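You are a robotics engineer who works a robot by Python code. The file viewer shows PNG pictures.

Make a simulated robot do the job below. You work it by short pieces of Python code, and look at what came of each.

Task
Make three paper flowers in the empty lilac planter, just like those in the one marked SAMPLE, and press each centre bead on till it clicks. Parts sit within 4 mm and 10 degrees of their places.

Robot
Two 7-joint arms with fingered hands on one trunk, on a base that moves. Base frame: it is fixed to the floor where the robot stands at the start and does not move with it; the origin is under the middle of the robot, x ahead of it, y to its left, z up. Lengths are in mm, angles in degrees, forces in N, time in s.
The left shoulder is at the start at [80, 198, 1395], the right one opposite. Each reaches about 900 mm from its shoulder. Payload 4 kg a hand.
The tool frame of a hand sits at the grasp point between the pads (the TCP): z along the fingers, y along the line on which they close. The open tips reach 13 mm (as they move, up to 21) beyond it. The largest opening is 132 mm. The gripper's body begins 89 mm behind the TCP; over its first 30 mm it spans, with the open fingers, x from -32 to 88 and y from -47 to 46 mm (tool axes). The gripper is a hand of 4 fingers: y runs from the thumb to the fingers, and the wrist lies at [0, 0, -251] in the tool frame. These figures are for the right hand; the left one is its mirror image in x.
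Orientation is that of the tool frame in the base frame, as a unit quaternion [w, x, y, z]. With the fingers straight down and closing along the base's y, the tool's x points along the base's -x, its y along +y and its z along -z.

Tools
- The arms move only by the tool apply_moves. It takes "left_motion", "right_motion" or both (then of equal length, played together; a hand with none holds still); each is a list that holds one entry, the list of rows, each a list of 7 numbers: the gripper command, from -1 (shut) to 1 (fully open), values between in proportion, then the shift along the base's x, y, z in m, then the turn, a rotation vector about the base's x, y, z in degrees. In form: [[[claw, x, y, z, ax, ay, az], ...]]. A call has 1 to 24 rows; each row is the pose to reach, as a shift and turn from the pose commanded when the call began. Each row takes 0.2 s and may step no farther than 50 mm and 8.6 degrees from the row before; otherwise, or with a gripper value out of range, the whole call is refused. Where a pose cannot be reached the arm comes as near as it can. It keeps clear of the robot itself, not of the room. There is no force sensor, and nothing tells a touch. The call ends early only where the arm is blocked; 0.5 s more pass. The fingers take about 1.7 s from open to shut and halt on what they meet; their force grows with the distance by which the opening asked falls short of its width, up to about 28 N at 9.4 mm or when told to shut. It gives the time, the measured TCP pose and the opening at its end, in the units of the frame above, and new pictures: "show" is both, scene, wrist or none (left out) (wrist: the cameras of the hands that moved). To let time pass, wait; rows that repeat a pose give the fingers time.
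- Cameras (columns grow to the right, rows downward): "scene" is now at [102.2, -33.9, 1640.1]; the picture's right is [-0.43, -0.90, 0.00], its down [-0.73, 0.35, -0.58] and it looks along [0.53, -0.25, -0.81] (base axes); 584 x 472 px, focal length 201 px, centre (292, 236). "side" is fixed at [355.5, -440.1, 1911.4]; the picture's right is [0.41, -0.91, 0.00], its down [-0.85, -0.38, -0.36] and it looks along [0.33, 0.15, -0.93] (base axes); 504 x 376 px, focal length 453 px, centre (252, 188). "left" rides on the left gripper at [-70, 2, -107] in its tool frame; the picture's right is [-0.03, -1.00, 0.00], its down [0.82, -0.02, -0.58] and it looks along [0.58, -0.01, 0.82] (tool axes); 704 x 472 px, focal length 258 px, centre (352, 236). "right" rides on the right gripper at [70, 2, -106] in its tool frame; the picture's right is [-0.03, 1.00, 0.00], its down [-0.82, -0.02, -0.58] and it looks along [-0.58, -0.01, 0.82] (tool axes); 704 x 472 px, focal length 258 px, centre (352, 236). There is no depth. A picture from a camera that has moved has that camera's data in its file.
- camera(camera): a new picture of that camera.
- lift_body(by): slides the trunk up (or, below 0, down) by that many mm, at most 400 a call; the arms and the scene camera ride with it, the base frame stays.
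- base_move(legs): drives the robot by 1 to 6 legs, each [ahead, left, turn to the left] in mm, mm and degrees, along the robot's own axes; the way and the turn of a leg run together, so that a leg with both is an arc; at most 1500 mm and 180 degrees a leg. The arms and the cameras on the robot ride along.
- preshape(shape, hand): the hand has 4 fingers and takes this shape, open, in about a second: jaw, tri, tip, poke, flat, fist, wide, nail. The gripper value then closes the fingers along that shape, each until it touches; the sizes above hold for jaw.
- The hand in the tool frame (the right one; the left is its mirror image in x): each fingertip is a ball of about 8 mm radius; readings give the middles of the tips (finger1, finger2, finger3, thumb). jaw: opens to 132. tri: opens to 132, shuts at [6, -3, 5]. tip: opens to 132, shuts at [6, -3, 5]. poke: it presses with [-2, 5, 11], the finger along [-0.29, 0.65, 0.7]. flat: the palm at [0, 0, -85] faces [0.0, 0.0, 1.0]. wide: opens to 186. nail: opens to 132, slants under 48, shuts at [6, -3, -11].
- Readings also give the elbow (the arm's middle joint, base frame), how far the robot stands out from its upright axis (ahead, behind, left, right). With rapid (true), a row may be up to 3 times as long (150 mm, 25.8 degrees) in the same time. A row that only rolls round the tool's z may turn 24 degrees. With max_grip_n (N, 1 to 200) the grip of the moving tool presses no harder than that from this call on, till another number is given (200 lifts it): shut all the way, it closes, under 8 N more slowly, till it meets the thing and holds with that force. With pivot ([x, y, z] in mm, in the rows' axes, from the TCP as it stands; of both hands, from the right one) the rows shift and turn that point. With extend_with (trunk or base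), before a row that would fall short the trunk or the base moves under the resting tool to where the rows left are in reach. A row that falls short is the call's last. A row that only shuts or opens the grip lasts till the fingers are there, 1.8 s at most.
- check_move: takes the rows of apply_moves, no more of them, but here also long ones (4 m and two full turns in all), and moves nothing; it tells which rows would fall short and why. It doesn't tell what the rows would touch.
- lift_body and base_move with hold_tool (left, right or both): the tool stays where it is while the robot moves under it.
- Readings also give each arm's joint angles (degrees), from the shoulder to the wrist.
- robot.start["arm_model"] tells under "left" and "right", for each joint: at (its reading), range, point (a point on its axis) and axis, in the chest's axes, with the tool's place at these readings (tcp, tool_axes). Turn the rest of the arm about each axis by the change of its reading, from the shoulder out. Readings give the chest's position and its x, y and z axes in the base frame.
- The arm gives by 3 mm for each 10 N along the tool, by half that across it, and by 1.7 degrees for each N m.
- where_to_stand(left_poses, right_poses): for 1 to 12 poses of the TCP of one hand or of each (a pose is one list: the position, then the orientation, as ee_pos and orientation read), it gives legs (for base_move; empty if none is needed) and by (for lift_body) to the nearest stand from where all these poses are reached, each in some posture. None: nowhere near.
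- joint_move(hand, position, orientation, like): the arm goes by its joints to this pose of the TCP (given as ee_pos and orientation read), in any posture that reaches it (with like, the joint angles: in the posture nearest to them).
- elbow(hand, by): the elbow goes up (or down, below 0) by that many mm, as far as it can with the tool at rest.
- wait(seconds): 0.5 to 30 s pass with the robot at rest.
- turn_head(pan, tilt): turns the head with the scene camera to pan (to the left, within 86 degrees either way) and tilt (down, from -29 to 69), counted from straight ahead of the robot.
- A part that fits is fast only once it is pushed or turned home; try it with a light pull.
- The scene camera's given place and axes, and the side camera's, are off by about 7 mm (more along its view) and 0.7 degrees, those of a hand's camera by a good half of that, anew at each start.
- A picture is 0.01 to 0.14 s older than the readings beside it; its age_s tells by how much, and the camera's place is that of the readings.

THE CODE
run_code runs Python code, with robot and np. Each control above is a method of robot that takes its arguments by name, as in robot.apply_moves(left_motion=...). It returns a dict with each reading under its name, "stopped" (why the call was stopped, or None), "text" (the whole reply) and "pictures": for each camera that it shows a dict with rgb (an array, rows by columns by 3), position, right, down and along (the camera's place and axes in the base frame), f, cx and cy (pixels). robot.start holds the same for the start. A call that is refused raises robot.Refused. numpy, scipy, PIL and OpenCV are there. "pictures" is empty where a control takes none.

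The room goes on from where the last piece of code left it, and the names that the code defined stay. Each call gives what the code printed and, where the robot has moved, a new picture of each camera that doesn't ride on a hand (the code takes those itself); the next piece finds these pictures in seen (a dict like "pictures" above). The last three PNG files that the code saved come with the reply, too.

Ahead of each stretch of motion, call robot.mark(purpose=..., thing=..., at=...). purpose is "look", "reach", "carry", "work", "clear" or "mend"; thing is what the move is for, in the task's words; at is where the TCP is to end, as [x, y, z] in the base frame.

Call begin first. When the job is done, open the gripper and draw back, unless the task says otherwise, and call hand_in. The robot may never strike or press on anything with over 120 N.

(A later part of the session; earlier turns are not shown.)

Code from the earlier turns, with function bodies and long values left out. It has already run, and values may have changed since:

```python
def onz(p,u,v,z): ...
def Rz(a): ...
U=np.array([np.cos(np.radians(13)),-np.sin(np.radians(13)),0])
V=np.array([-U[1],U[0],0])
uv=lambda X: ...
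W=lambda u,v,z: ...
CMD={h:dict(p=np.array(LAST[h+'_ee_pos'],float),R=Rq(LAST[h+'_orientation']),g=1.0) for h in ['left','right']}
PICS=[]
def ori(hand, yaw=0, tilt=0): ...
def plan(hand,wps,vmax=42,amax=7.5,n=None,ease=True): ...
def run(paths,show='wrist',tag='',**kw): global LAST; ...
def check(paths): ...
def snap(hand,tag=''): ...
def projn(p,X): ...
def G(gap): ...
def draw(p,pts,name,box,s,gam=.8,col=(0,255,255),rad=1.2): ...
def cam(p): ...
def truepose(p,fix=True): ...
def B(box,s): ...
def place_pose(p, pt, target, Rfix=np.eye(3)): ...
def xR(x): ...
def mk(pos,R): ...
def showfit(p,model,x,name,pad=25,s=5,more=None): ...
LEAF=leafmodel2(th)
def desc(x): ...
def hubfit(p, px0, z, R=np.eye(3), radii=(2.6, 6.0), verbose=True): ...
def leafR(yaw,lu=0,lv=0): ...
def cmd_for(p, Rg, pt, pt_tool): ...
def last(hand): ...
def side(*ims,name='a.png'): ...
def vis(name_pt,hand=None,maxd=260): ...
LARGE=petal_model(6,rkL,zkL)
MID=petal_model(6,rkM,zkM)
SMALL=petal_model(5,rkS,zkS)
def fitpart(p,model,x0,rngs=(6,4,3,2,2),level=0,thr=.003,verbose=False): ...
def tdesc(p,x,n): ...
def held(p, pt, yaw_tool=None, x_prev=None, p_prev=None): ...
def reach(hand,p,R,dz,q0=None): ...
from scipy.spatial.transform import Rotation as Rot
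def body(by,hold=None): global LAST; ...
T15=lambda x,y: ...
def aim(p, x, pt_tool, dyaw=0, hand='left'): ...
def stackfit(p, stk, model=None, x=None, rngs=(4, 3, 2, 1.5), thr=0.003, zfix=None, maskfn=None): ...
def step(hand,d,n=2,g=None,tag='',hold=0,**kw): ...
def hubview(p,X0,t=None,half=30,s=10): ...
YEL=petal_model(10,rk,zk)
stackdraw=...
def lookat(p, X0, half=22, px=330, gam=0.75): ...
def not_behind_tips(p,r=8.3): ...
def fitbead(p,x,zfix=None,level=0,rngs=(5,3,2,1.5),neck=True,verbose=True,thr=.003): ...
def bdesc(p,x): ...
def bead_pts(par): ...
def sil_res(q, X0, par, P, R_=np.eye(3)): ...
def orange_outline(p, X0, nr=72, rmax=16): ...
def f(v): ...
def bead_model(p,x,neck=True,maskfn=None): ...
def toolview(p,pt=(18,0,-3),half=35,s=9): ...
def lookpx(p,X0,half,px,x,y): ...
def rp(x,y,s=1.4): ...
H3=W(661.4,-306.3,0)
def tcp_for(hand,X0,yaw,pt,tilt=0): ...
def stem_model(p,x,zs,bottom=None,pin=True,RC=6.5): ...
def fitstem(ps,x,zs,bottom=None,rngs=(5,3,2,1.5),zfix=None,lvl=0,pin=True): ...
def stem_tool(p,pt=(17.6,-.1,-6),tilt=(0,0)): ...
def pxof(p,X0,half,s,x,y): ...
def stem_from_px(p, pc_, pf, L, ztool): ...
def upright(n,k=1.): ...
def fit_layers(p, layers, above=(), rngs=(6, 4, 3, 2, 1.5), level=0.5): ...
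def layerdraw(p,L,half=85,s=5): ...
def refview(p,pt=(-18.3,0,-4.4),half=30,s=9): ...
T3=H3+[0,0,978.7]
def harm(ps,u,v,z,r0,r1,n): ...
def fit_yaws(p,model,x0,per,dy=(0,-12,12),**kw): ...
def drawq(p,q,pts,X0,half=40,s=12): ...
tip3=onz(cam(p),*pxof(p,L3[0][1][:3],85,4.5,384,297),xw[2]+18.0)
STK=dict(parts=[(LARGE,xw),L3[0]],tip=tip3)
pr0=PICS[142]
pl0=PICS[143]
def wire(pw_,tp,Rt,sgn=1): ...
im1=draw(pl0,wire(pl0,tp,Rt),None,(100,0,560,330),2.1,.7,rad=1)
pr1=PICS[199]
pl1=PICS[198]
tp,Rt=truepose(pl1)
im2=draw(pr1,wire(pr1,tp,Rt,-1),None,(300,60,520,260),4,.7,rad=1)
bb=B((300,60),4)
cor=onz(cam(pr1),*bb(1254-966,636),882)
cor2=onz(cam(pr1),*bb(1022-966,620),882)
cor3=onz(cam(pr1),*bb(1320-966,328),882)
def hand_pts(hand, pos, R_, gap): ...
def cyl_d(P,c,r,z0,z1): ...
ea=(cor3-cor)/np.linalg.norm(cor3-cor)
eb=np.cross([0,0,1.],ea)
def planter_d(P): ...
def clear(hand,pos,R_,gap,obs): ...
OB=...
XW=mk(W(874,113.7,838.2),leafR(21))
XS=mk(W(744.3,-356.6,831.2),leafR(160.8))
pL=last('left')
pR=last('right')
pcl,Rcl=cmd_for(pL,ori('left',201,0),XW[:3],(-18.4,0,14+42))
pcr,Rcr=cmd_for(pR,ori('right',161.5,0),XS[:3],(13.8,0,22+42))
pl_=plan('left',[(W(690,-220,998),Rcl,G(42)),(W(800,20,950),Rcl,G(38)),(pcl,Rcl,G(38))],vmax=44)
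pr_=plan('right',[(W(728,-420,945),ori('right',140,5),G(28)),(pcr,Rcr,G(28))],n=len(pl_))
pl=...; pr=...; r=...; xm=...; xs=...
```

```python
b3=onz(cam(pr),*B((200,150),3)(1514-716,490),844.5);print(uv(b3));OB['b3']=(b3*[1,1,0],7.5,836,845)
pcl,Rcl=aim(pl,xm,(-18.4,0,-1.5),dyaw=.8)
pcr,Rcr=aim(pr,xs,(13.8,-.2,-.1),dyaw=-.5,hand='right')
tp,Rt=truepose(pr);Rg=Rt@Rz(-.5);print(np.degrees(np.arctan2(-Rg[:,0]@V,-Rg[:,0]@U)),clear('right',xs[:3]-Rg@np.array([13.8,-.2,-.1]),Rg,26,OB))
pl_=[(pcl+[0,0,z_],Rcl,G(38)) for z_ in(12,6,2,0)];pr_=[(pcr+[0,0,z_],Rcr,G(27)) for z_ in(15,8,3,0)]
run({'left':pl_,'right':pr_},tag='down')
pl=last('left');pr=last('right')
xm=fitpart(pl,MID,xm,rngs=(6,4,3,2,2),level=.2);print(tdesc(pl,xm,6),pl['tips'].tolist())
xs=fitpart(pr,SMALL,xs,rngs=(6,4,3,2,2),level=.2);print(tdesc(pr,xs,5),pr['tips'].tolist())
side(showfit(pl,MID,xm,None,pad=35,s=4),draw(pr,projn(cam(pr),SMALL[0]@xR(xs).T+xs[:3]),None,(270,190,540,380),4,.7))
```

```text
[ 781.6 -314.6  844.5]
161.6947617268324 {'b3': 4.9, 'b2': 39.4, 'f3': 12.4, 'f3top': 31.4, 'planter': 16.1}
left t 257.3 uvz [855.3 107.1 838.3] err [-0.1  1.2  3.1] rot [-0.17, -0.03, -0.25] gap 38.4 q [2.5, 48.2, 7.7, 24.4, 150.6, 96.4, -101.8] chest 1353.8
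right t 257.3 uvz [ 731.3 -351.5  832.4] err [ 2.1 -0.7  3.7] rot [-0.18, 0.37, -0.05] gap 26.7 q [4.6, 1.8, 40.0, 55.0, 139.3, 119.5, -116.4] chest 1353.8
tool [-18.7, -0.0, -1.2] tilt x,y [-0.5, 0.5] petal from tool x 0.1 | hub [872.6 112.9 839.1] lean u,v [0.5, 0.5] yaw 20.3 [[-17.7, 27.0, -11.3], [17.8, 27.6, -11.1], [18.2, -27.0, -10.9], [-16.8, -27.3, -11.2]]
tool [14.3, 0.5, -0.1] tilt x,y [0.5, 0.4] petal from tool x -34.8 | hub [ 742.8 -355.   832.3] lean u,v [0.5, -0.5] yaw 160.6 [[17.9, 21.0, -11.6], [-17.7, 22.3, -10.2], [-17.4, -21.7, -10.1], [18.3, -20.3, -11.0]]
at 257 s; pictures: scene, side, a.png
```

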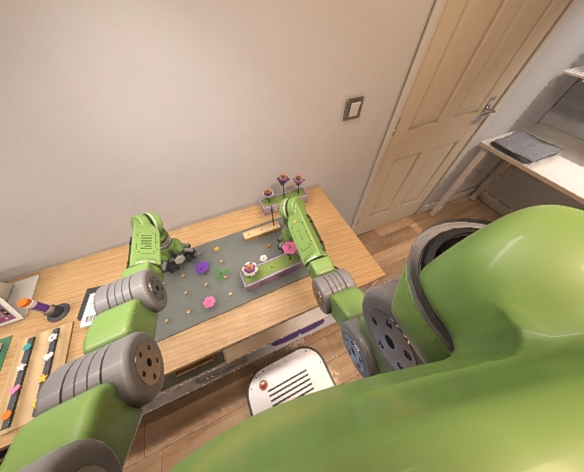

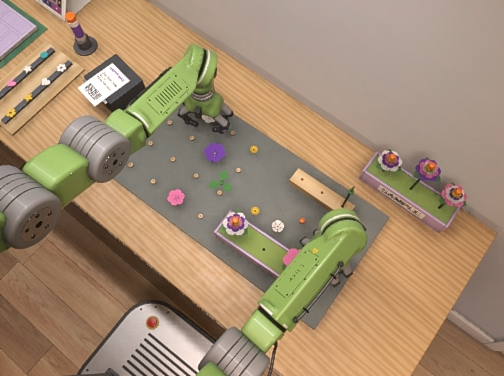

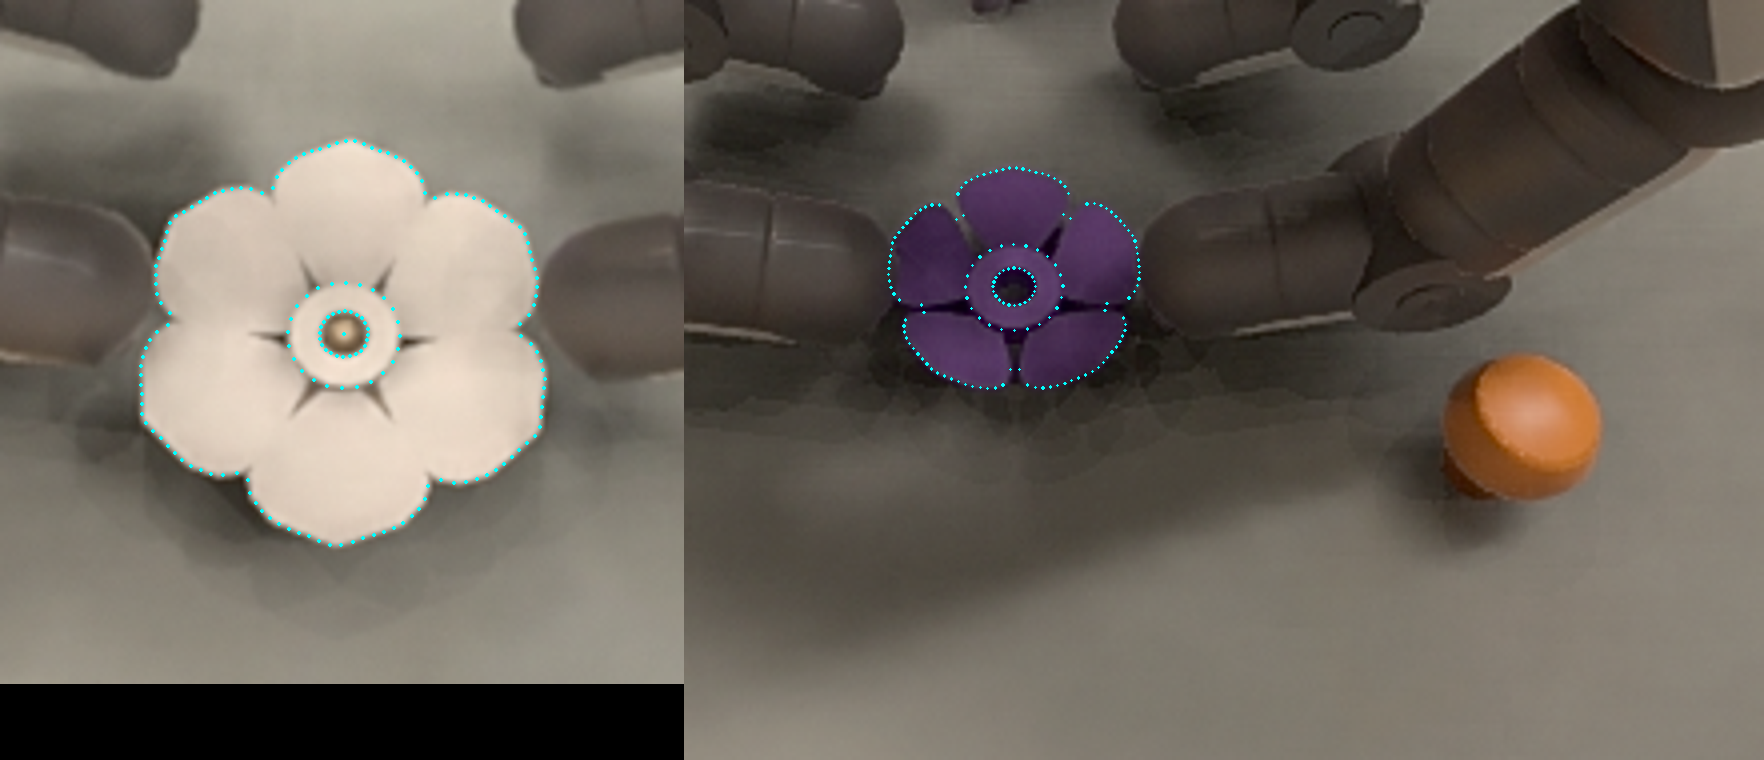

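```python
cl=CMD['left'];cr=CMD['right'];p_l=cl['p']+[0,0,-.5];p_r=cr['p']+cr['R']@np.array([0,.4,1.3])
run({'left':[(p_l,cl['R'],cl['g'])]*2+[(p_l,cl['R'],G(20))]*6,'right':[(p_r,cr['R'],cr['g'])]*2+[(p_r,cr['R'],G(12))]*6},tag='close',max_grip_n=1.7)
pl=last('left');pr=last('right')
xm=fitpart(pl,MID,xm,rngs=(6,4,3,2,2),level=.05);print(tdesc(pl,xm,6),pl['tips'].tolist())
xs=fitpart(pr,SMALL,xs,rngs=(7,5,4,3,2,2),level=.02);print(tdesc(pr,xs,5),pr['tips'].tolist())
side(showfit(pl,MID,xm,None,pad=25,s=5),showfit(pr,SMALL,xs,None,pad=25,s=6))
```

```text
left t 259.5 uvz [855.8 106.9 838.6] err [0.3 1.1 3.9] rot [-0.16, -0.14, -0.25] gap 28.6 q [2.4, 48.4, 7.6, 24.4, 150.7, 96.2, -101.7] chest 1353.8
right t 259.5 uvz [ 729.3 -352.   830.4] err [ 0.2 -0.7  3. ] rot [-0.18, 0.37, -0.05] gap 18.4 q [4.7, 1.9, 39.8, 55.0, 139.5, 119.1, -116.3] chest 1353.8
tool [-18.0, -0.7, -0.8] tilt x,y [-1.1, 0.2] petal from tool x 0.1 | hub [874.1 112.5 838.9] lean u,v [1.1, 0.4] yaw 20.2 [[-17.9, 21.2, -10.3], [17.7, 19.5, -12.2], [18.1, -20.3, -12.2], [-18.7, -23.5, -11.6]]
tool [13.4, -0.5, -1.5] tilt x,y [0.9, 0.1] petal from tool x -32.9 | hub [ 742.1 -355.3  833.2] lean u,v [1.0, -0.2] yaw 158.6 [[18.3, 18.1, -11.0], [-18.7, 15.0, -10.3], [-18.4, -14.4, -11.0], [18.1, -19.0, -11.3]]
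at 260 s; pictures: scene, side, a.png
```

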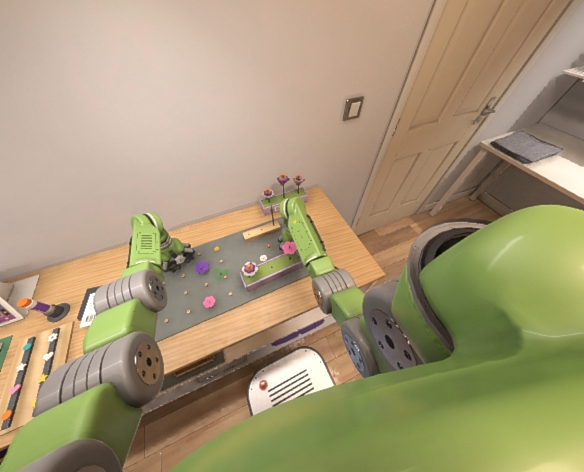

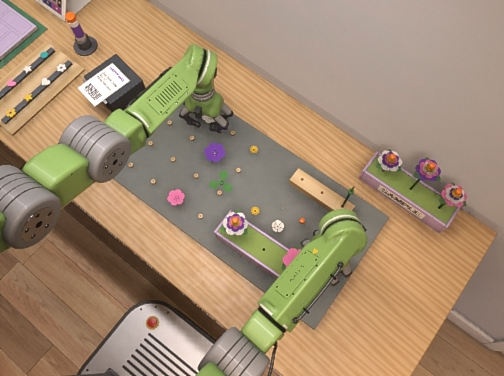

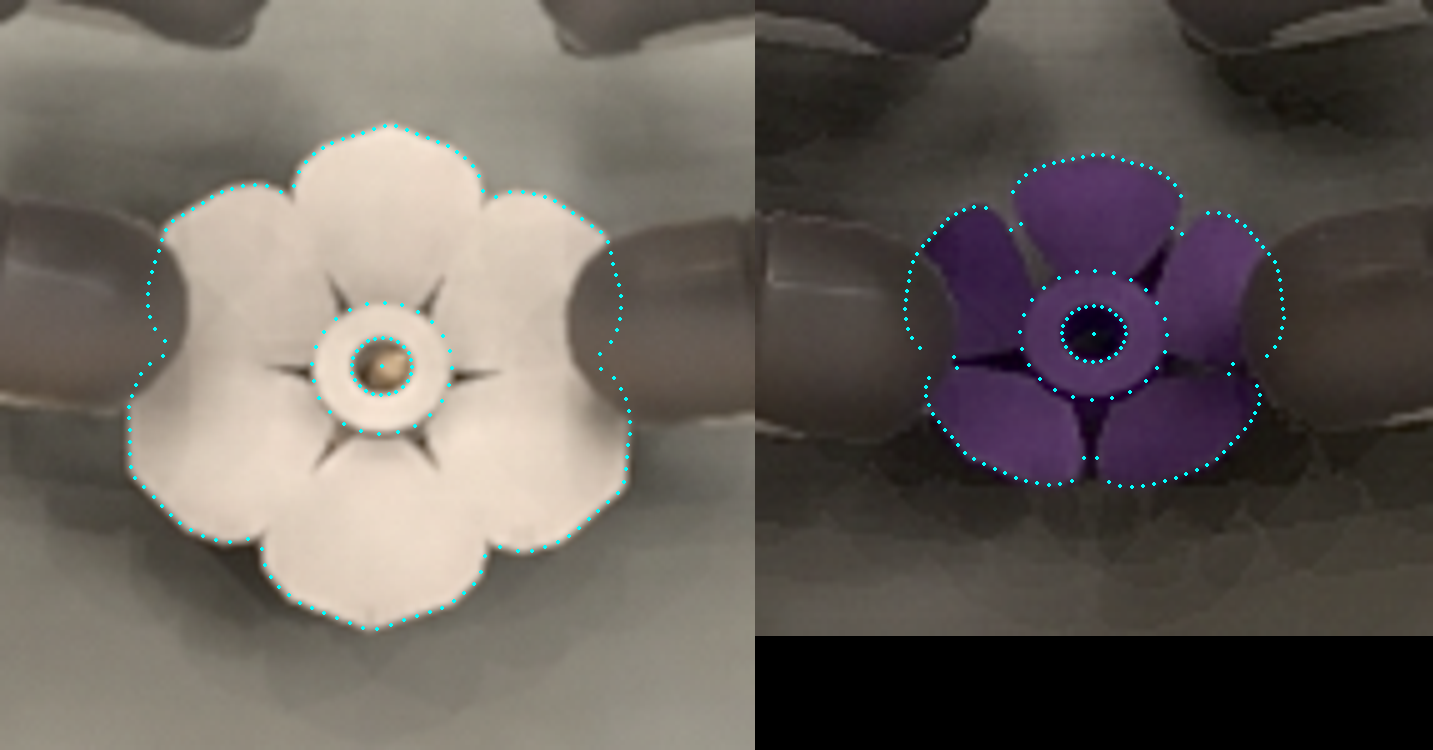

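```python
cl=CMD['left'];cr=CMD['right'];pla,pra,xma,xsa=pl,pr,xm,xs
robot.mark(purpose='carry',thing='white middle petal layer to the medium stem',at=[float(a) for a in H3+W(-15,-10,985)])
run({'left':[(cl['p']+[0,0,z_],cl['R'],cl['g']) for z_ in(2,5,9,9)],'right':[(cr['p']+[0,0,z_],cr['R'],cr['g']) for z_ in(2,5,8,8)]},tag='lift')
pl=last('left');pr=last('right')
xm=fitpart(pl,MID,held(pl,None,x_prev=xma,p_prev=pla),rngs=(7,5,4,3,2,2),level=.02);print(tdesc(pl,xm,6),pl['tips'].tolist())
xs=fitpart(pr,SMALL,held(pr,None,x_prev=xsa,p_prev=pra),rngs=(7,5,4,3,2,2),level=.02);print(tdesc(pr,xs,5),pr['tips'].tolist())
side(showfit(pl,MID,xm,None,pad=25,s=5),showfit(pr,SMALL,xs,None,pad=25,s=6))
```

```text
left t 261.6 uvz [854.7 105.9 846.4] err [-0.8  0.   2.7] rot [-0.17, -0.03, -0.25] gap 25.2 q [2.5, 46.1, 10.8, 25.8, 149.4, 99.3, -103.1] chest 1353.8
right t 261.6 uvz [ 731.7 -352.3  839. ] err [ 2.7 -1.1  3.6] rot [-0.18, 0.37, -0.05] gap 18.6 q [4.7, 1.6, 40.9, 55.1, 138.6, 120.7, -117.2] chest 1353.8
tool [-18.0, -0.9, 0.2] tilt x,y [-0.4, -0.4] petal from tool x -0.1 | hub [872.4 111.8 846.3] lean u,v [0.6, -0.4] yaw 20.5 [[-17.9, 21.2, -10.3], [18.2, 18.3, -12.1], [18.0, -17.0, -12.4], [-18.7, -23.5, -11.6]]
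tool [13.2, -0.6, -1.1] tilt x,y [2.2, 0.1] petal from tool x -32.9 | hub [ 743.2 -354.8  839. ] lean u,v [2.2, -0.5] yaw 158.6 [[17.6, 18.3, -10.6], [-18.7, 15.0, -10.3], [-18.4, -14.4, -11.0], [18.1, -19.0, -11.3]]
at 262 s; pictures: scene, side, a.png
```

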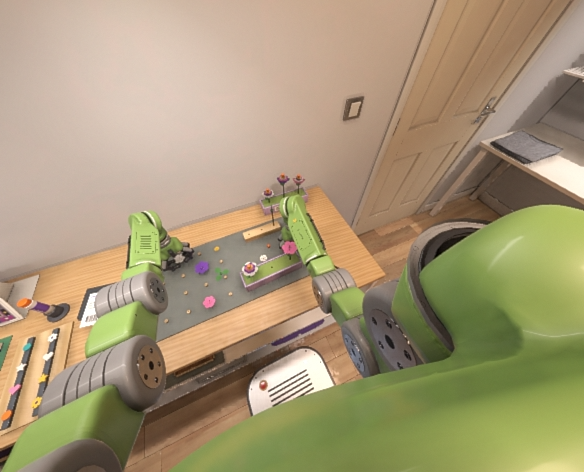

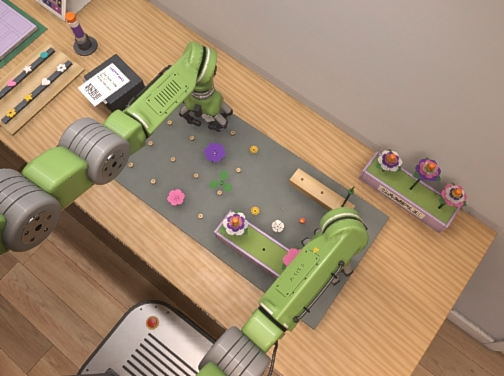

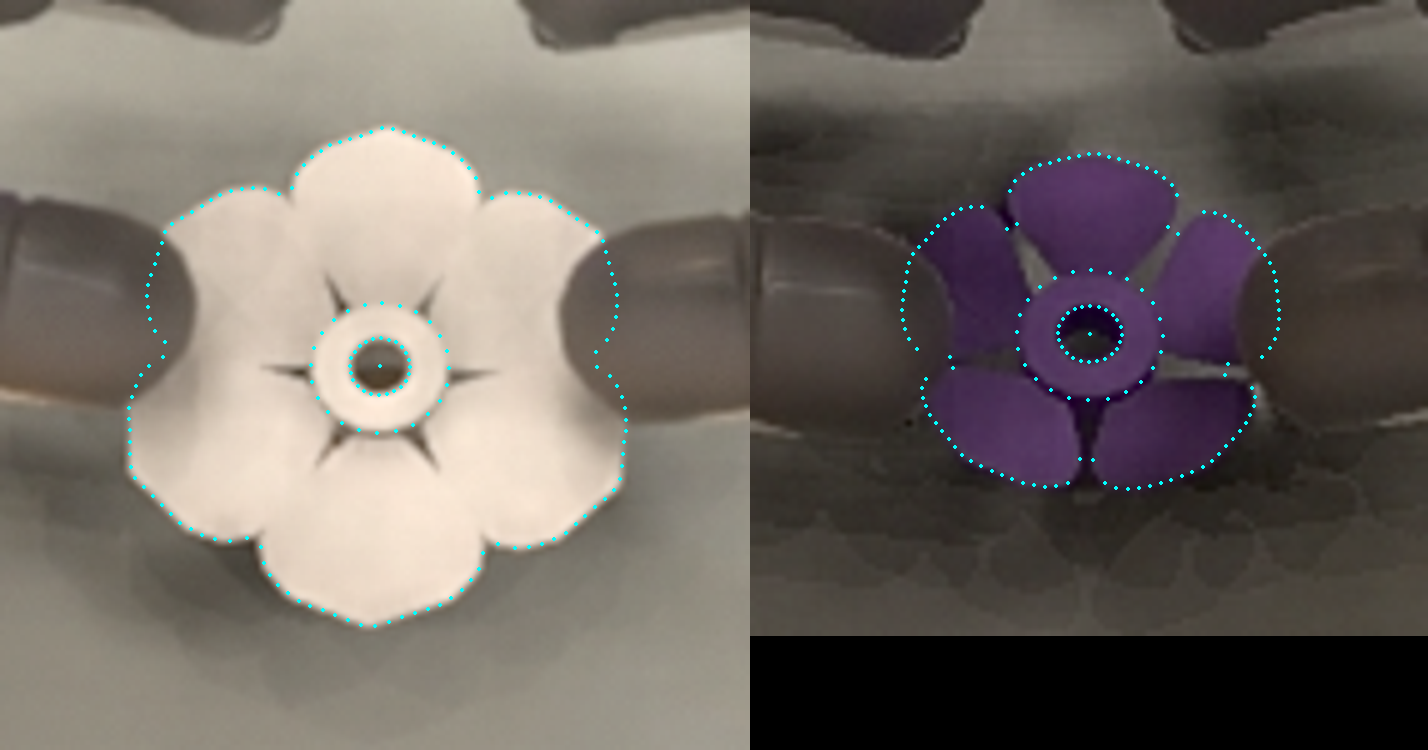

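```python
pla,pra,xma,xsa=pl,pr,xm,xs
pc,Rc=place_pose(pl,xm[:3],tip3+W(.8,.3,11.5),leafR(31.85)@xR(xm).T)
cl=CMD['left'];cr=CMD['right']
pl_=plan('left',[(cl['p']+W(-8,-14,30),None),(W(790,-30,935),Rc),(W(725,-180,985),Rc),(pc+W(14,30,8),Rc),(pc,Rc)],vmax=36)
pr_=plan('right',[(cr['p']+W(1,-3,30),None),(W(738,-400,915),ori('right',150,4)),(W(735,-468,952),ori('right',126,15))],vmax=28,amax=6)
print(len(pl_),len(pr_),min(min(clear('right',a,R_,20,OB).values()) for a,R_,g in pr_))
r=check({'left':pl_,'right':pr_})
if 'every row is in reach' in r['text']:
    run({'left':pl_,'right':pr_},tag='wM over')
    ph=last('left');po=last('right')
    x=fitpart(ph,MID,held(ph,None,x_prev=xma,p_prev=pla),rngs=(5,4,3,2,2),level=.05);print(tdesc(ph,x,6))
    xs=fitpart(po,SMALL,held(po,None,x_prev=xsa,p_prev=pra),rngs=(7,5,4,3,2,2),level=.02);print(tdesc(po,xs,5))
    t=stackfit(ph,STK,MID,x,rngs=(8,5,3,2,1.5))
    side(stackdraw(ph,STK,t,(MID,x),85,4.5),lookat(po,T3-[0,0,5],45,760),showfit(po,SMALL,xs,None,pad=12,s=4.5))
```

```text
16 9 12.0
16 rows: every row is in reach
left fingertips at the last pose, as now bent (base frame): [[569.0, -426.0, 1001.0], [536.0, -440.0, 1001.0], [547.0, -473.0, 1001.0], [583.0, -469.0, 1001.0]]
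right fingertips at the last pose, as now bent (base frame): [[604.0, -648.0, 961.0], [592.0, -615.0, 970.0], [620.0, -603.0, 970.0], [637.0, -634.0, 961.0]]
left t 266.0 uvz [ 646.  -315.9  989.9] err [-0.6 -0.1  3. ] rot [-0.24, -0.1, -0.56] gap 22.4 q [-47.2, 23.3, 44.0, 43.4, 124.1, 142.2, -67.6] chest 1354.3
right t 266.0 uvz [ 736.  -470.5  955.5] err [ 1.  -2.5  3.5] rot [0.11, -0.07, 0.18] gap 18.0 q [22.8, 20.9, 46.1, 36.2, 122.1, 155.5, -122.2] chest 1354.3
tool [-18.3, 1.4, -0.7] tilt x,y [0.6, -1.8] petal from tool x 0.4 | hub [ 660.1 -305.2  990.5] lean u,v [-0.3, -1.6] yaw 31.0
tool [12.4, -0.8, -0.7] tilt x,y [5.9, 0.1] petal from tool x -32.0 | hub [ 743.9 -480.1  952.4] lean u,v [12.2, -16.7] yaw 122.0
  stack left tip [660.93, -307.54, 978.14] inl 85 / 100 tip-hub [0.8, -2.36, -12.35]
at 266 s; pictures: scene, side, a.png
```

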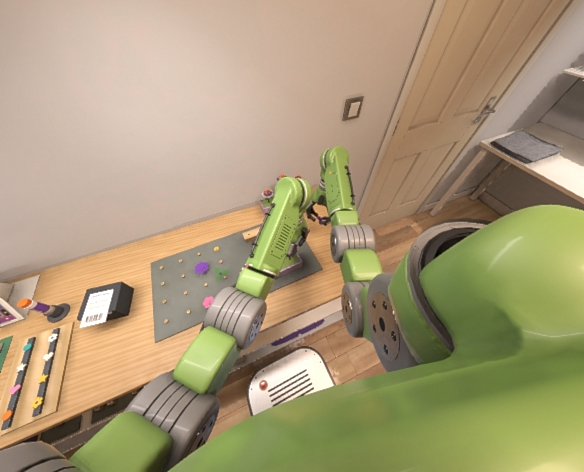

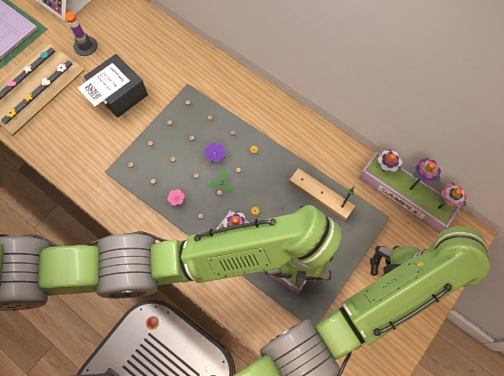

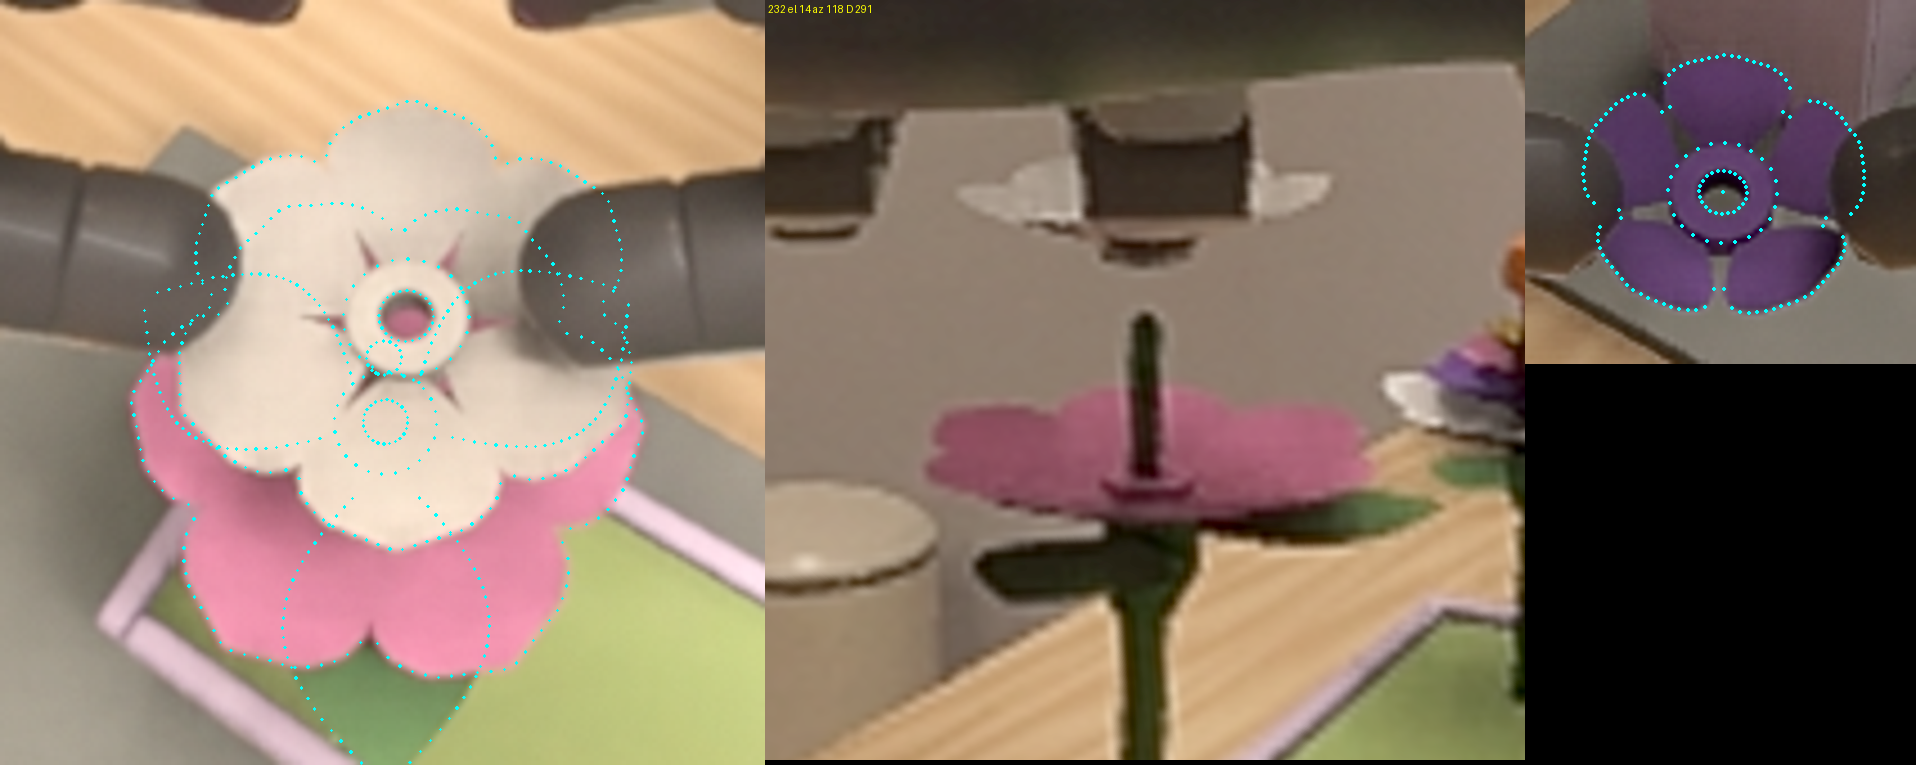

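```python
step('left',W(1.1,-2.15,-6),n=2,tag='wM near')
ph2=last('left');po=snap('right');x2=fitpart(ph2,MID,held(ph2,None,x_prev=x,p_prev=ph),rngs=(4,3,2,2),level=.05);print(tdesc(ph2,x2,6))
t2=stackfit(ph2,STK,MID,x2,rngs=(6,4,3,2,1.5))
side(hubview(ph2,x2[:3],None,20,12),hubview(ph2,x2[:3],t2,20,12),lookat(po,T3,32,760))
```

```text
left t 266.9 uvz [ 646.6 -317.   984.2] err [-1.1  1.   3.3] rot [-0.17, 0.14, -0.68] gap 21.5 q [-47.3, 24.1, 42.2, 43.6, 125.3, 140.6, -66.3] chest 1354.3
tool [-18.2, 2.6, -1.1] tilt x,y [-0.0, -2.2] petal from tool x 0.3 | hub [ 660.8 -305.7  984.8] lean u,v [0.6, -1.6] yaw 31.1
  stack left tip [661.41, -306.71, 978.36] inl 83 / 108 tip-hub [0.57, -1.03, -6.49]
at 267 s; pictures: scene, side, a.png
```

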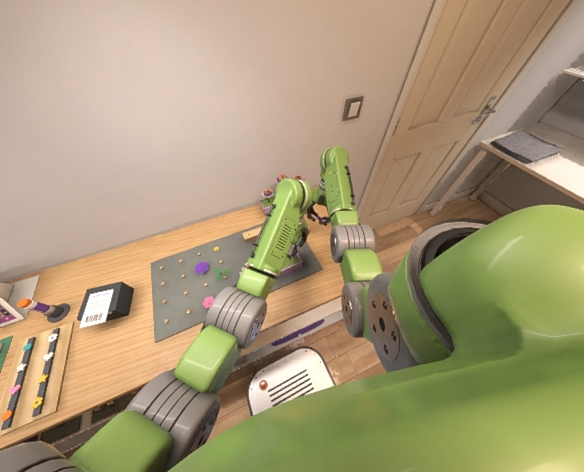

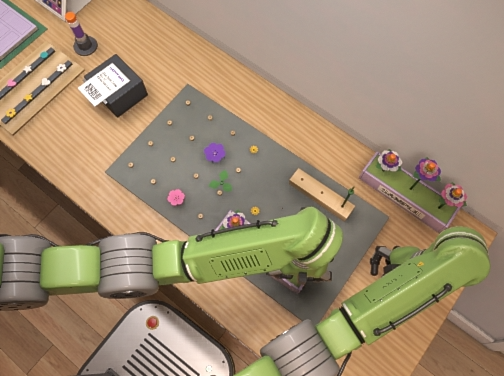

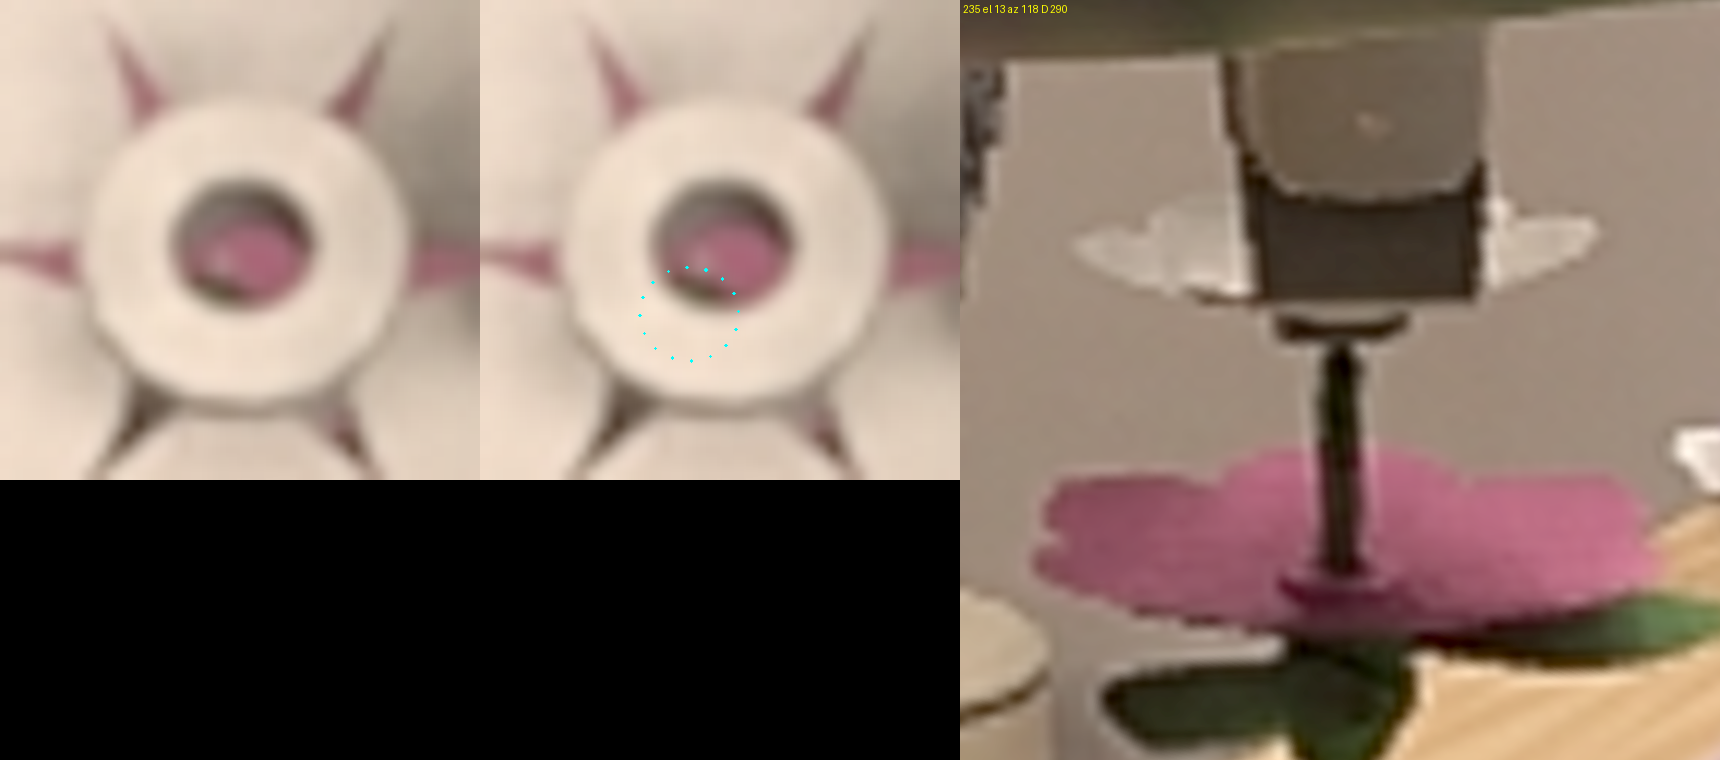

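```python
print(ph2['tips'].tolist())
c=CMD['left'];d=W(.75,-1.3,0)
run({'left':[(c['p']+d+[0,0,z_],c['R'],c['g']) for z_ in(-.7,-4,-8.5)]},tag='wM enter')
ph3=last('left');x3=fitpart(ph3,MID,held(ph3,None,x_prev=x2,p_prev=ph2),rngs=(4,3,2,2),level=.05);print(tdesc(ph3,x3,6),ph3['tips'].tolist())
t3=stackfit(ph3,STK,MID,x3,rngs=(6,4,3,2,1.5))
side(hubview(ph3,x3[:3],None,20,15),stackdraw(ph3,STK,t3,(MID,x3),85,3.5))
```

```text
[[-18.1, 18.7, -10.7], [17.8, 16.2, -11.8], [17.9, -16.1, -11.9], [-17.8, -19.3, -11.7]]
left t 267.7 uvz [ 647.5 -318.3  977. ] err [-1.   0.9  4.6] rot [-0.15, 0.03, -0.56] gap 21.5 q [-47.3, 24.4, 40.6, 44.1, 126.5, 139.0, -65.2] chest 1354.3
tool [-18.3, 2.7, -1.7] tilt x,y [0.7, -2.5] petal from tool x 0.2 | hub [ 661.3 -305.5  976.6] lean u,v [0.2, -2.3] yaw 31.2 [[-18.1, 18.7, -10.7], [17.8, 16.2, -11.8], [17.9, -16.1, -11.9], [-17.8, -19.3, -11.7]]
  stack left tip [660.37, -305.68, 977.51] inl 82 / 117 tip-hub [-0.94, -0.21, 0.95]
at 268 s; pictures: scene, side, a.png
```

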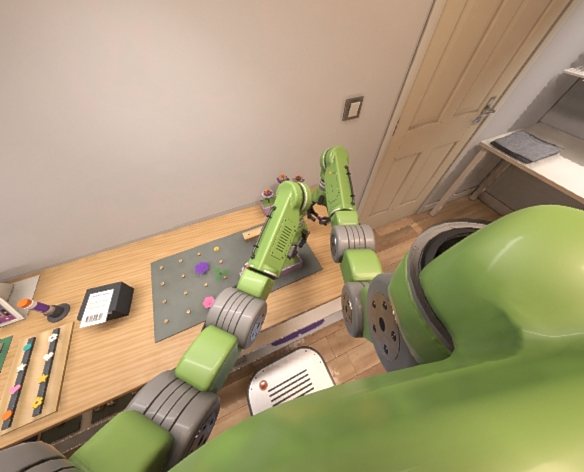

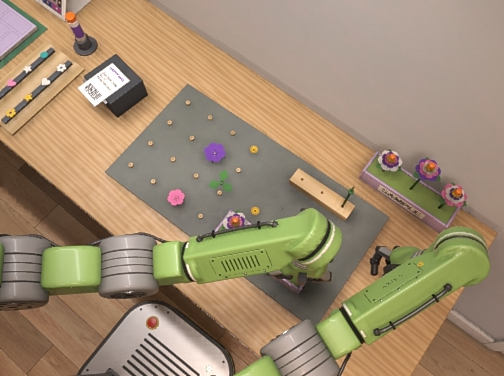

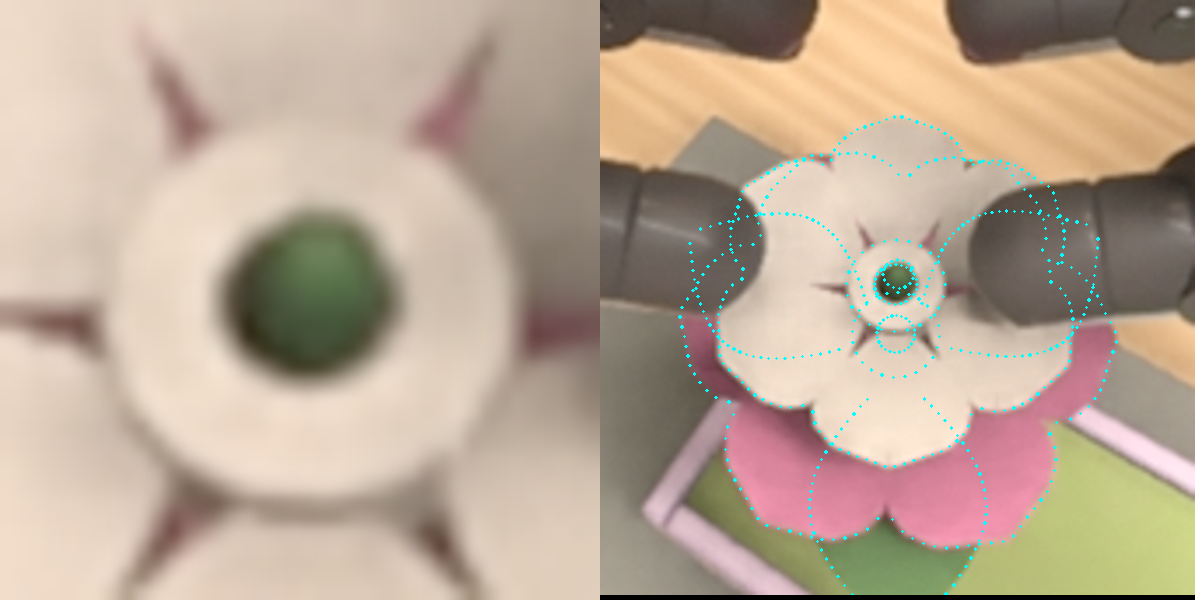

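```python
c=CMD['left'];R_=c['R'];p0=c['p']+W(-.4,0,-10.5);p1=p0+R_@np.array([0,1.5,0])
run({'left':[(c['p']+W(-.4,0,z_),R_,c['g']) for z_ in(-4,-8,-10.5)]},show=None)
robot.mark(purpose='clear',thing='white middle petal layer',at=[float(a) for a in p1+[0,0,26]])
run({'left':[(p0,R_,G(42)),(p1+[0,0,3],R_,G(42)),(p1+[0,0,14],R_,G(42)),(p1+[0,0,26],R_,G(42))]},tag='wM released',max_grip_n=200)
p=last('left');po=snap('right')
xm3=fit_yaws(p,MID,mk(t3*[1,1,0]+W(.5,0,964),leafR(31.5)),60,dy=(0,-10,10),rngs=(7,4,3,2,2),level=.1);print(desc(xm3))
L3=[(MID,xm3)]+fit_layers(p,[(LARGE,mk(xm3[:3]-[0,0,4],leafR(-.6))),(LEAF,mk(xm3[:3]-[0,0,8],leafR(33)))],above=[(MID,xm3)])
side(layerdraw(p,L3,85,4.5),lookat(po,T3-[0,0,15],45,760))
```

```text
left t 268.8 uvz [ 648.3 -317.7  964.4] err [0.2 1.5 2.5] rot [-0.15, 0.03, -0.56] gap 21.5 q [-47.3, 24.6, 38.5, 44.7, 128.1, 136.7, -63.5] chest 1354.3
left t 270.5 uvz [ 647.6 -316.8  991.1] err [0.3 1.1 3.2] rot [-0.26, 0.01, -0.56] gap 41.2 q [-47.2, 23.9, 43.7, 43.2, 124.1, 142.2, -67.6] chest 1354.3
inliers 161 / 180
hub [ 659.4 -301.9  965.3] lean u,v [0.2, 1.6] yaw 31.1
   123 hub [ 660.1 -302.7  960.9] lean u,v [-1.0, 1.7] yaw -0.4
   30 hub [ 660.2 -302.9  957.6] lean u,v [-0.0, 1.0] yaw 33.4
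at 270 s; pictures: scene, side, a.png
```

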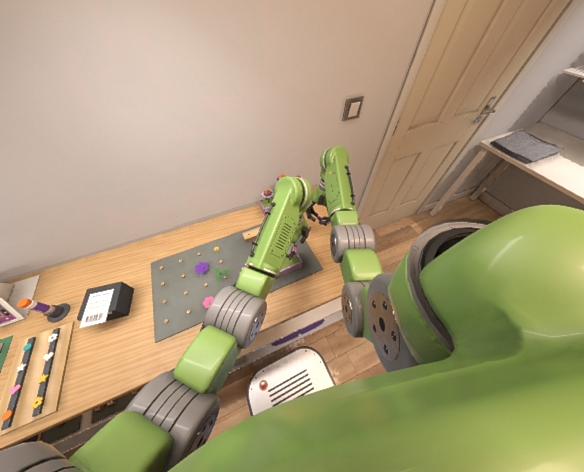

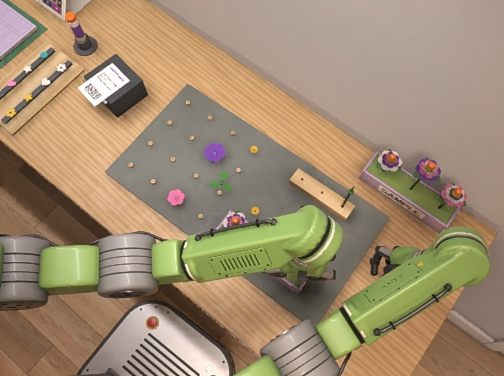

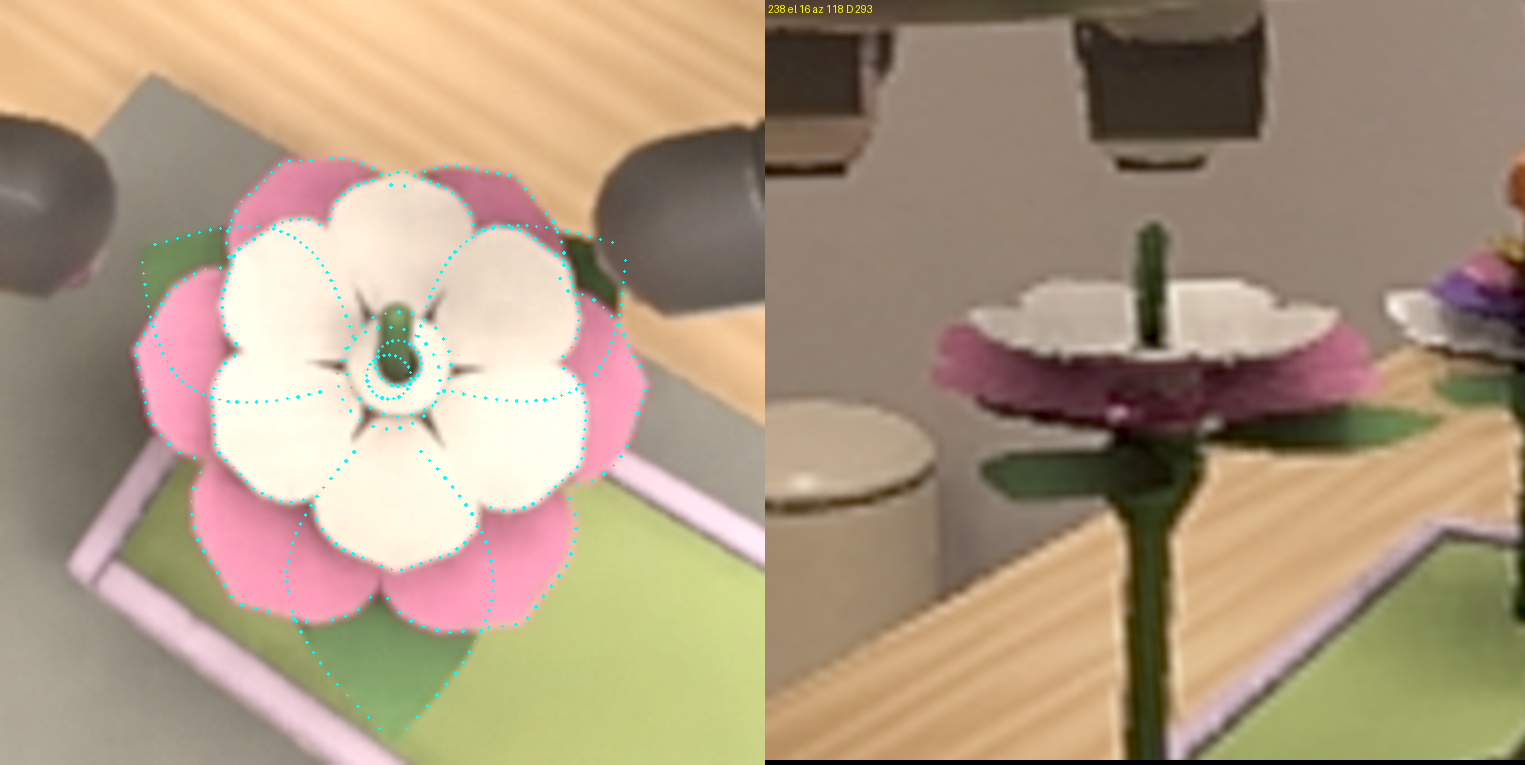

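```python
tip3=onz(cam(p),*pxof(p,L3[-1][1][:3],85,4.5,397,316),xm3[2]+13.5);print(uv(tip3),uv(tip3-xm3[:3]))
STK=dict(parts=L3,tip=tip3);pS3=p
v=sorted(vis(W(869,-39,831.5),maxd=400),key=lambda t_:t_[1]);print(v[:12])
for i in (29,22,178):
    p_=PICS[i];c0=hubfit(p_,projn(cam(p_),W(869,-39,831.3)),831.3,radii=(2.6,5.5))
    xy1=fit_yaws(p_,YEL,mk(c0,leafR(0)),36,dy=(0,-12,12),rngs=(3,2,2),level=1);print(i,desc(xy1))
ims=[showfit(PICS[178],YEL,xy1,None,pad=10,s=10)];side(*ims)
for yw in (160,180,200,220): print(yw,reach('left',*tcp_for('left',W(869,-39,831.3),yw,(-18,0,-4.3)),0),reach('left',*tcp_for('left',W(869,-39,831.3),yw,(-18,0,-4.3)),-30))
```

```text
[ 659.2 -302.4  978.8] [-0.2 -0.5 13.5]
[(29, 183, 44), (30, 184, 44), (22, 202, 39), (227, 207, 32), (229, 208, 32), (25, 211, 41), (27, 211, 41), (231, 212, 34), (224, 216, 36), (146, 251, 28), (145, 253, 28), (144, 255, 29)]
hubfit [868.4 -39.7 831.3] edge offs px [-0.28, 0.53] med 0.17 n 72
inliers 106 / 148
29 hub [868.  -39.6 831.7] lean u,v [-1.7, 0.5] yaw 2.8
hubfit [869.1 -38.9 831.3] edge offs px [-0.24, 0.39] med 0.19 n 72
inliers 136 / 148
22 hub [868.2 -38.6 832.1] lean u,v [-2.0, 0.8] yaw 2.6
hubfit [869.3 -37.3 831.3] edge offs px [0.87, -0.87] med 0.15 n 72
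inliers 125 / 148
178 hub [869.4 -36.7 832.2] lean u,v [-0.2, 0.0] yaw 2.7
160 (0.7, [-11.0, 65.0, -12.0, 19.0, 156.0, 85.0, -124.0]) (0.0, [-11.0, 50.0, 9.0, 23.0, 150.0, 98.0, -129.0])
180 (0.8, [-12.0, 65.0, -12.0, 19.0, 156.0, 85.0, -103.0]) (0.0, [-12.0, 50.0, 8.0, 24.0, 150.0, 98.0, -109.0])
200 (2.1, [-12.0, 65.0, -12.0, 19.0, 156.0, 84.0, -83.0]) (0.0, [-12.0, 52.0, 6.0, 24.0, 150.0, 98.0, -88.0])
220 (4.6, [-13.0, 65.0, -12.0, 19.0, 156.0, 84.0, -62.0]) (0.0, [-13.0, 56.0, 1.0, 23.0, 151.0, 96.0, -67.0])
at 270 s; pictures: a.png
```

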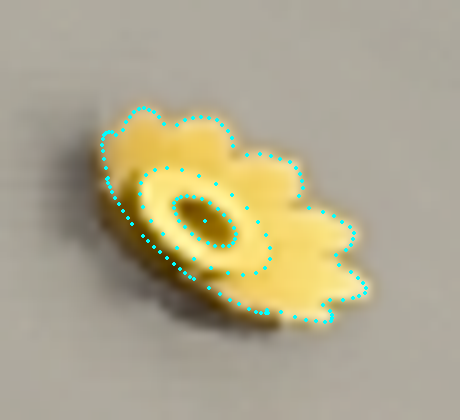

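```python
xs=fitpart(po,SMALL,held(po,None,x_prev=xs,p_prev=PICS[232]),rngs=(4,3,2,2),level=.02);print(tdesc(po,xs,5));pra=po;xsa=xs
XY1=mk(W(868.8,-38.8,831.3),leafR(2.7))
pcl,Rcl=cmd_for(pS3,ori('left',218.7,0),XY1[:3],(-18,0,14+32))
pc,Rc=place_pose(po,xs[:3],tip3+W(.8,-.8,13),leafR(145.85)@xR(xs).T)
cl=CMD['left'];cr=CMD['right']
pl_=plan('left',[(W(690,-240,995),Rcl,G(35)),(W(800,-110,945),Rcl,G(24)),(pcl,Rcl,G(24))],vmax=40)
pr_=[(cr['p'],cr['R'],cr['g'])]*2+plan('right',[(W(700,-400,992),Rot.from_matrix(np.array([cr['R'],Rc])).mean([.35,.65]).as_matrix()),(pc+W(8,-22,4),Rc),(pc,Rc)],vmax=28,amax=6)
print(len(pl_),len(pr_),uv(pc))
r=check({'left':pl_,'right':pr_})
if 'every row is in reach' in r['text']:
    robot.mark(purpose='carry',thing='small purple petal layer to the medium stem',at=[float(a) for a in pc])
    run({'left':pl_,'right':pr_},tag='pS over')
    ph=last('right')
    x=fitpart(ph,SMALL,held(ph,None,x_prev=xsa,p_prev=pra),rngs=(5,4,3,2,2),level=.02);print(tdesc(ph,x,5))
    t=stackfit(ph,STK,SMALL,x,rngs=(9,6,4,3,2,1.5))
    side(stackdraw(ph,STK,t,(SMALL,x),85,5))
```

```text
tool [12.4, -0.8, -0.6] tilt x,y [5.9, 0.2] petal from tool x -32.1 | hub [ 743.8 -480.1  952.4] lean u,v [12.1, -16.8] yaw 122.0
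11 11 [ 648.1 -295.   986.9]
11 rows: every row is in reach
left fingertips at the last pose, as now bent (base frame): [[826.0, -208.0, 887.0], [794.0, -223.0, 887.0], [819.0, -276.0, 887.0], [851.0, -260.0, 887.0]]
right fingertips at the last pose, as now bent (base frame): [[567.0, -458.0, 1003.0], [542.0, -432.0, 999.0], [563.0, -411.0, 999.0], [591.0, -432.0, 1003.0]]
left t 273.2 uvz [856.8 -49.1 876.9] err [0.5 2.9 3.1] rot [-0.04, 0.08, -0.39] gap 23.8 q [-12.9, 52.1, 4.5, 28.5, 147.8, 102.9, -70.7] chest 1356.7
right t 273.2 uvz [ 649.5 -296.4  989.3] err [ 1.5 -1.4  2.4] rot [-0.08, 0.07, 0.08] gap 17.9 q [-5.4, -35.1, 86.2, 64.4, 119.7, 143.4, -111.9] chest 1356.7
tool [12.5, -0.8, -0.8] tilt x,y [5.3, 0.3] petal from tool x -31.8 | hub [ 660.5 -302.5  991.8] lean u,v [-0.6, 0.1] yaw 145.7
  stack right tip [660.75, -302.81, 979.55] inl 154 / 210 tip-hub [0.27, -0.3, -12.27]
at 273 s; pictures: scene, side, a.png
```

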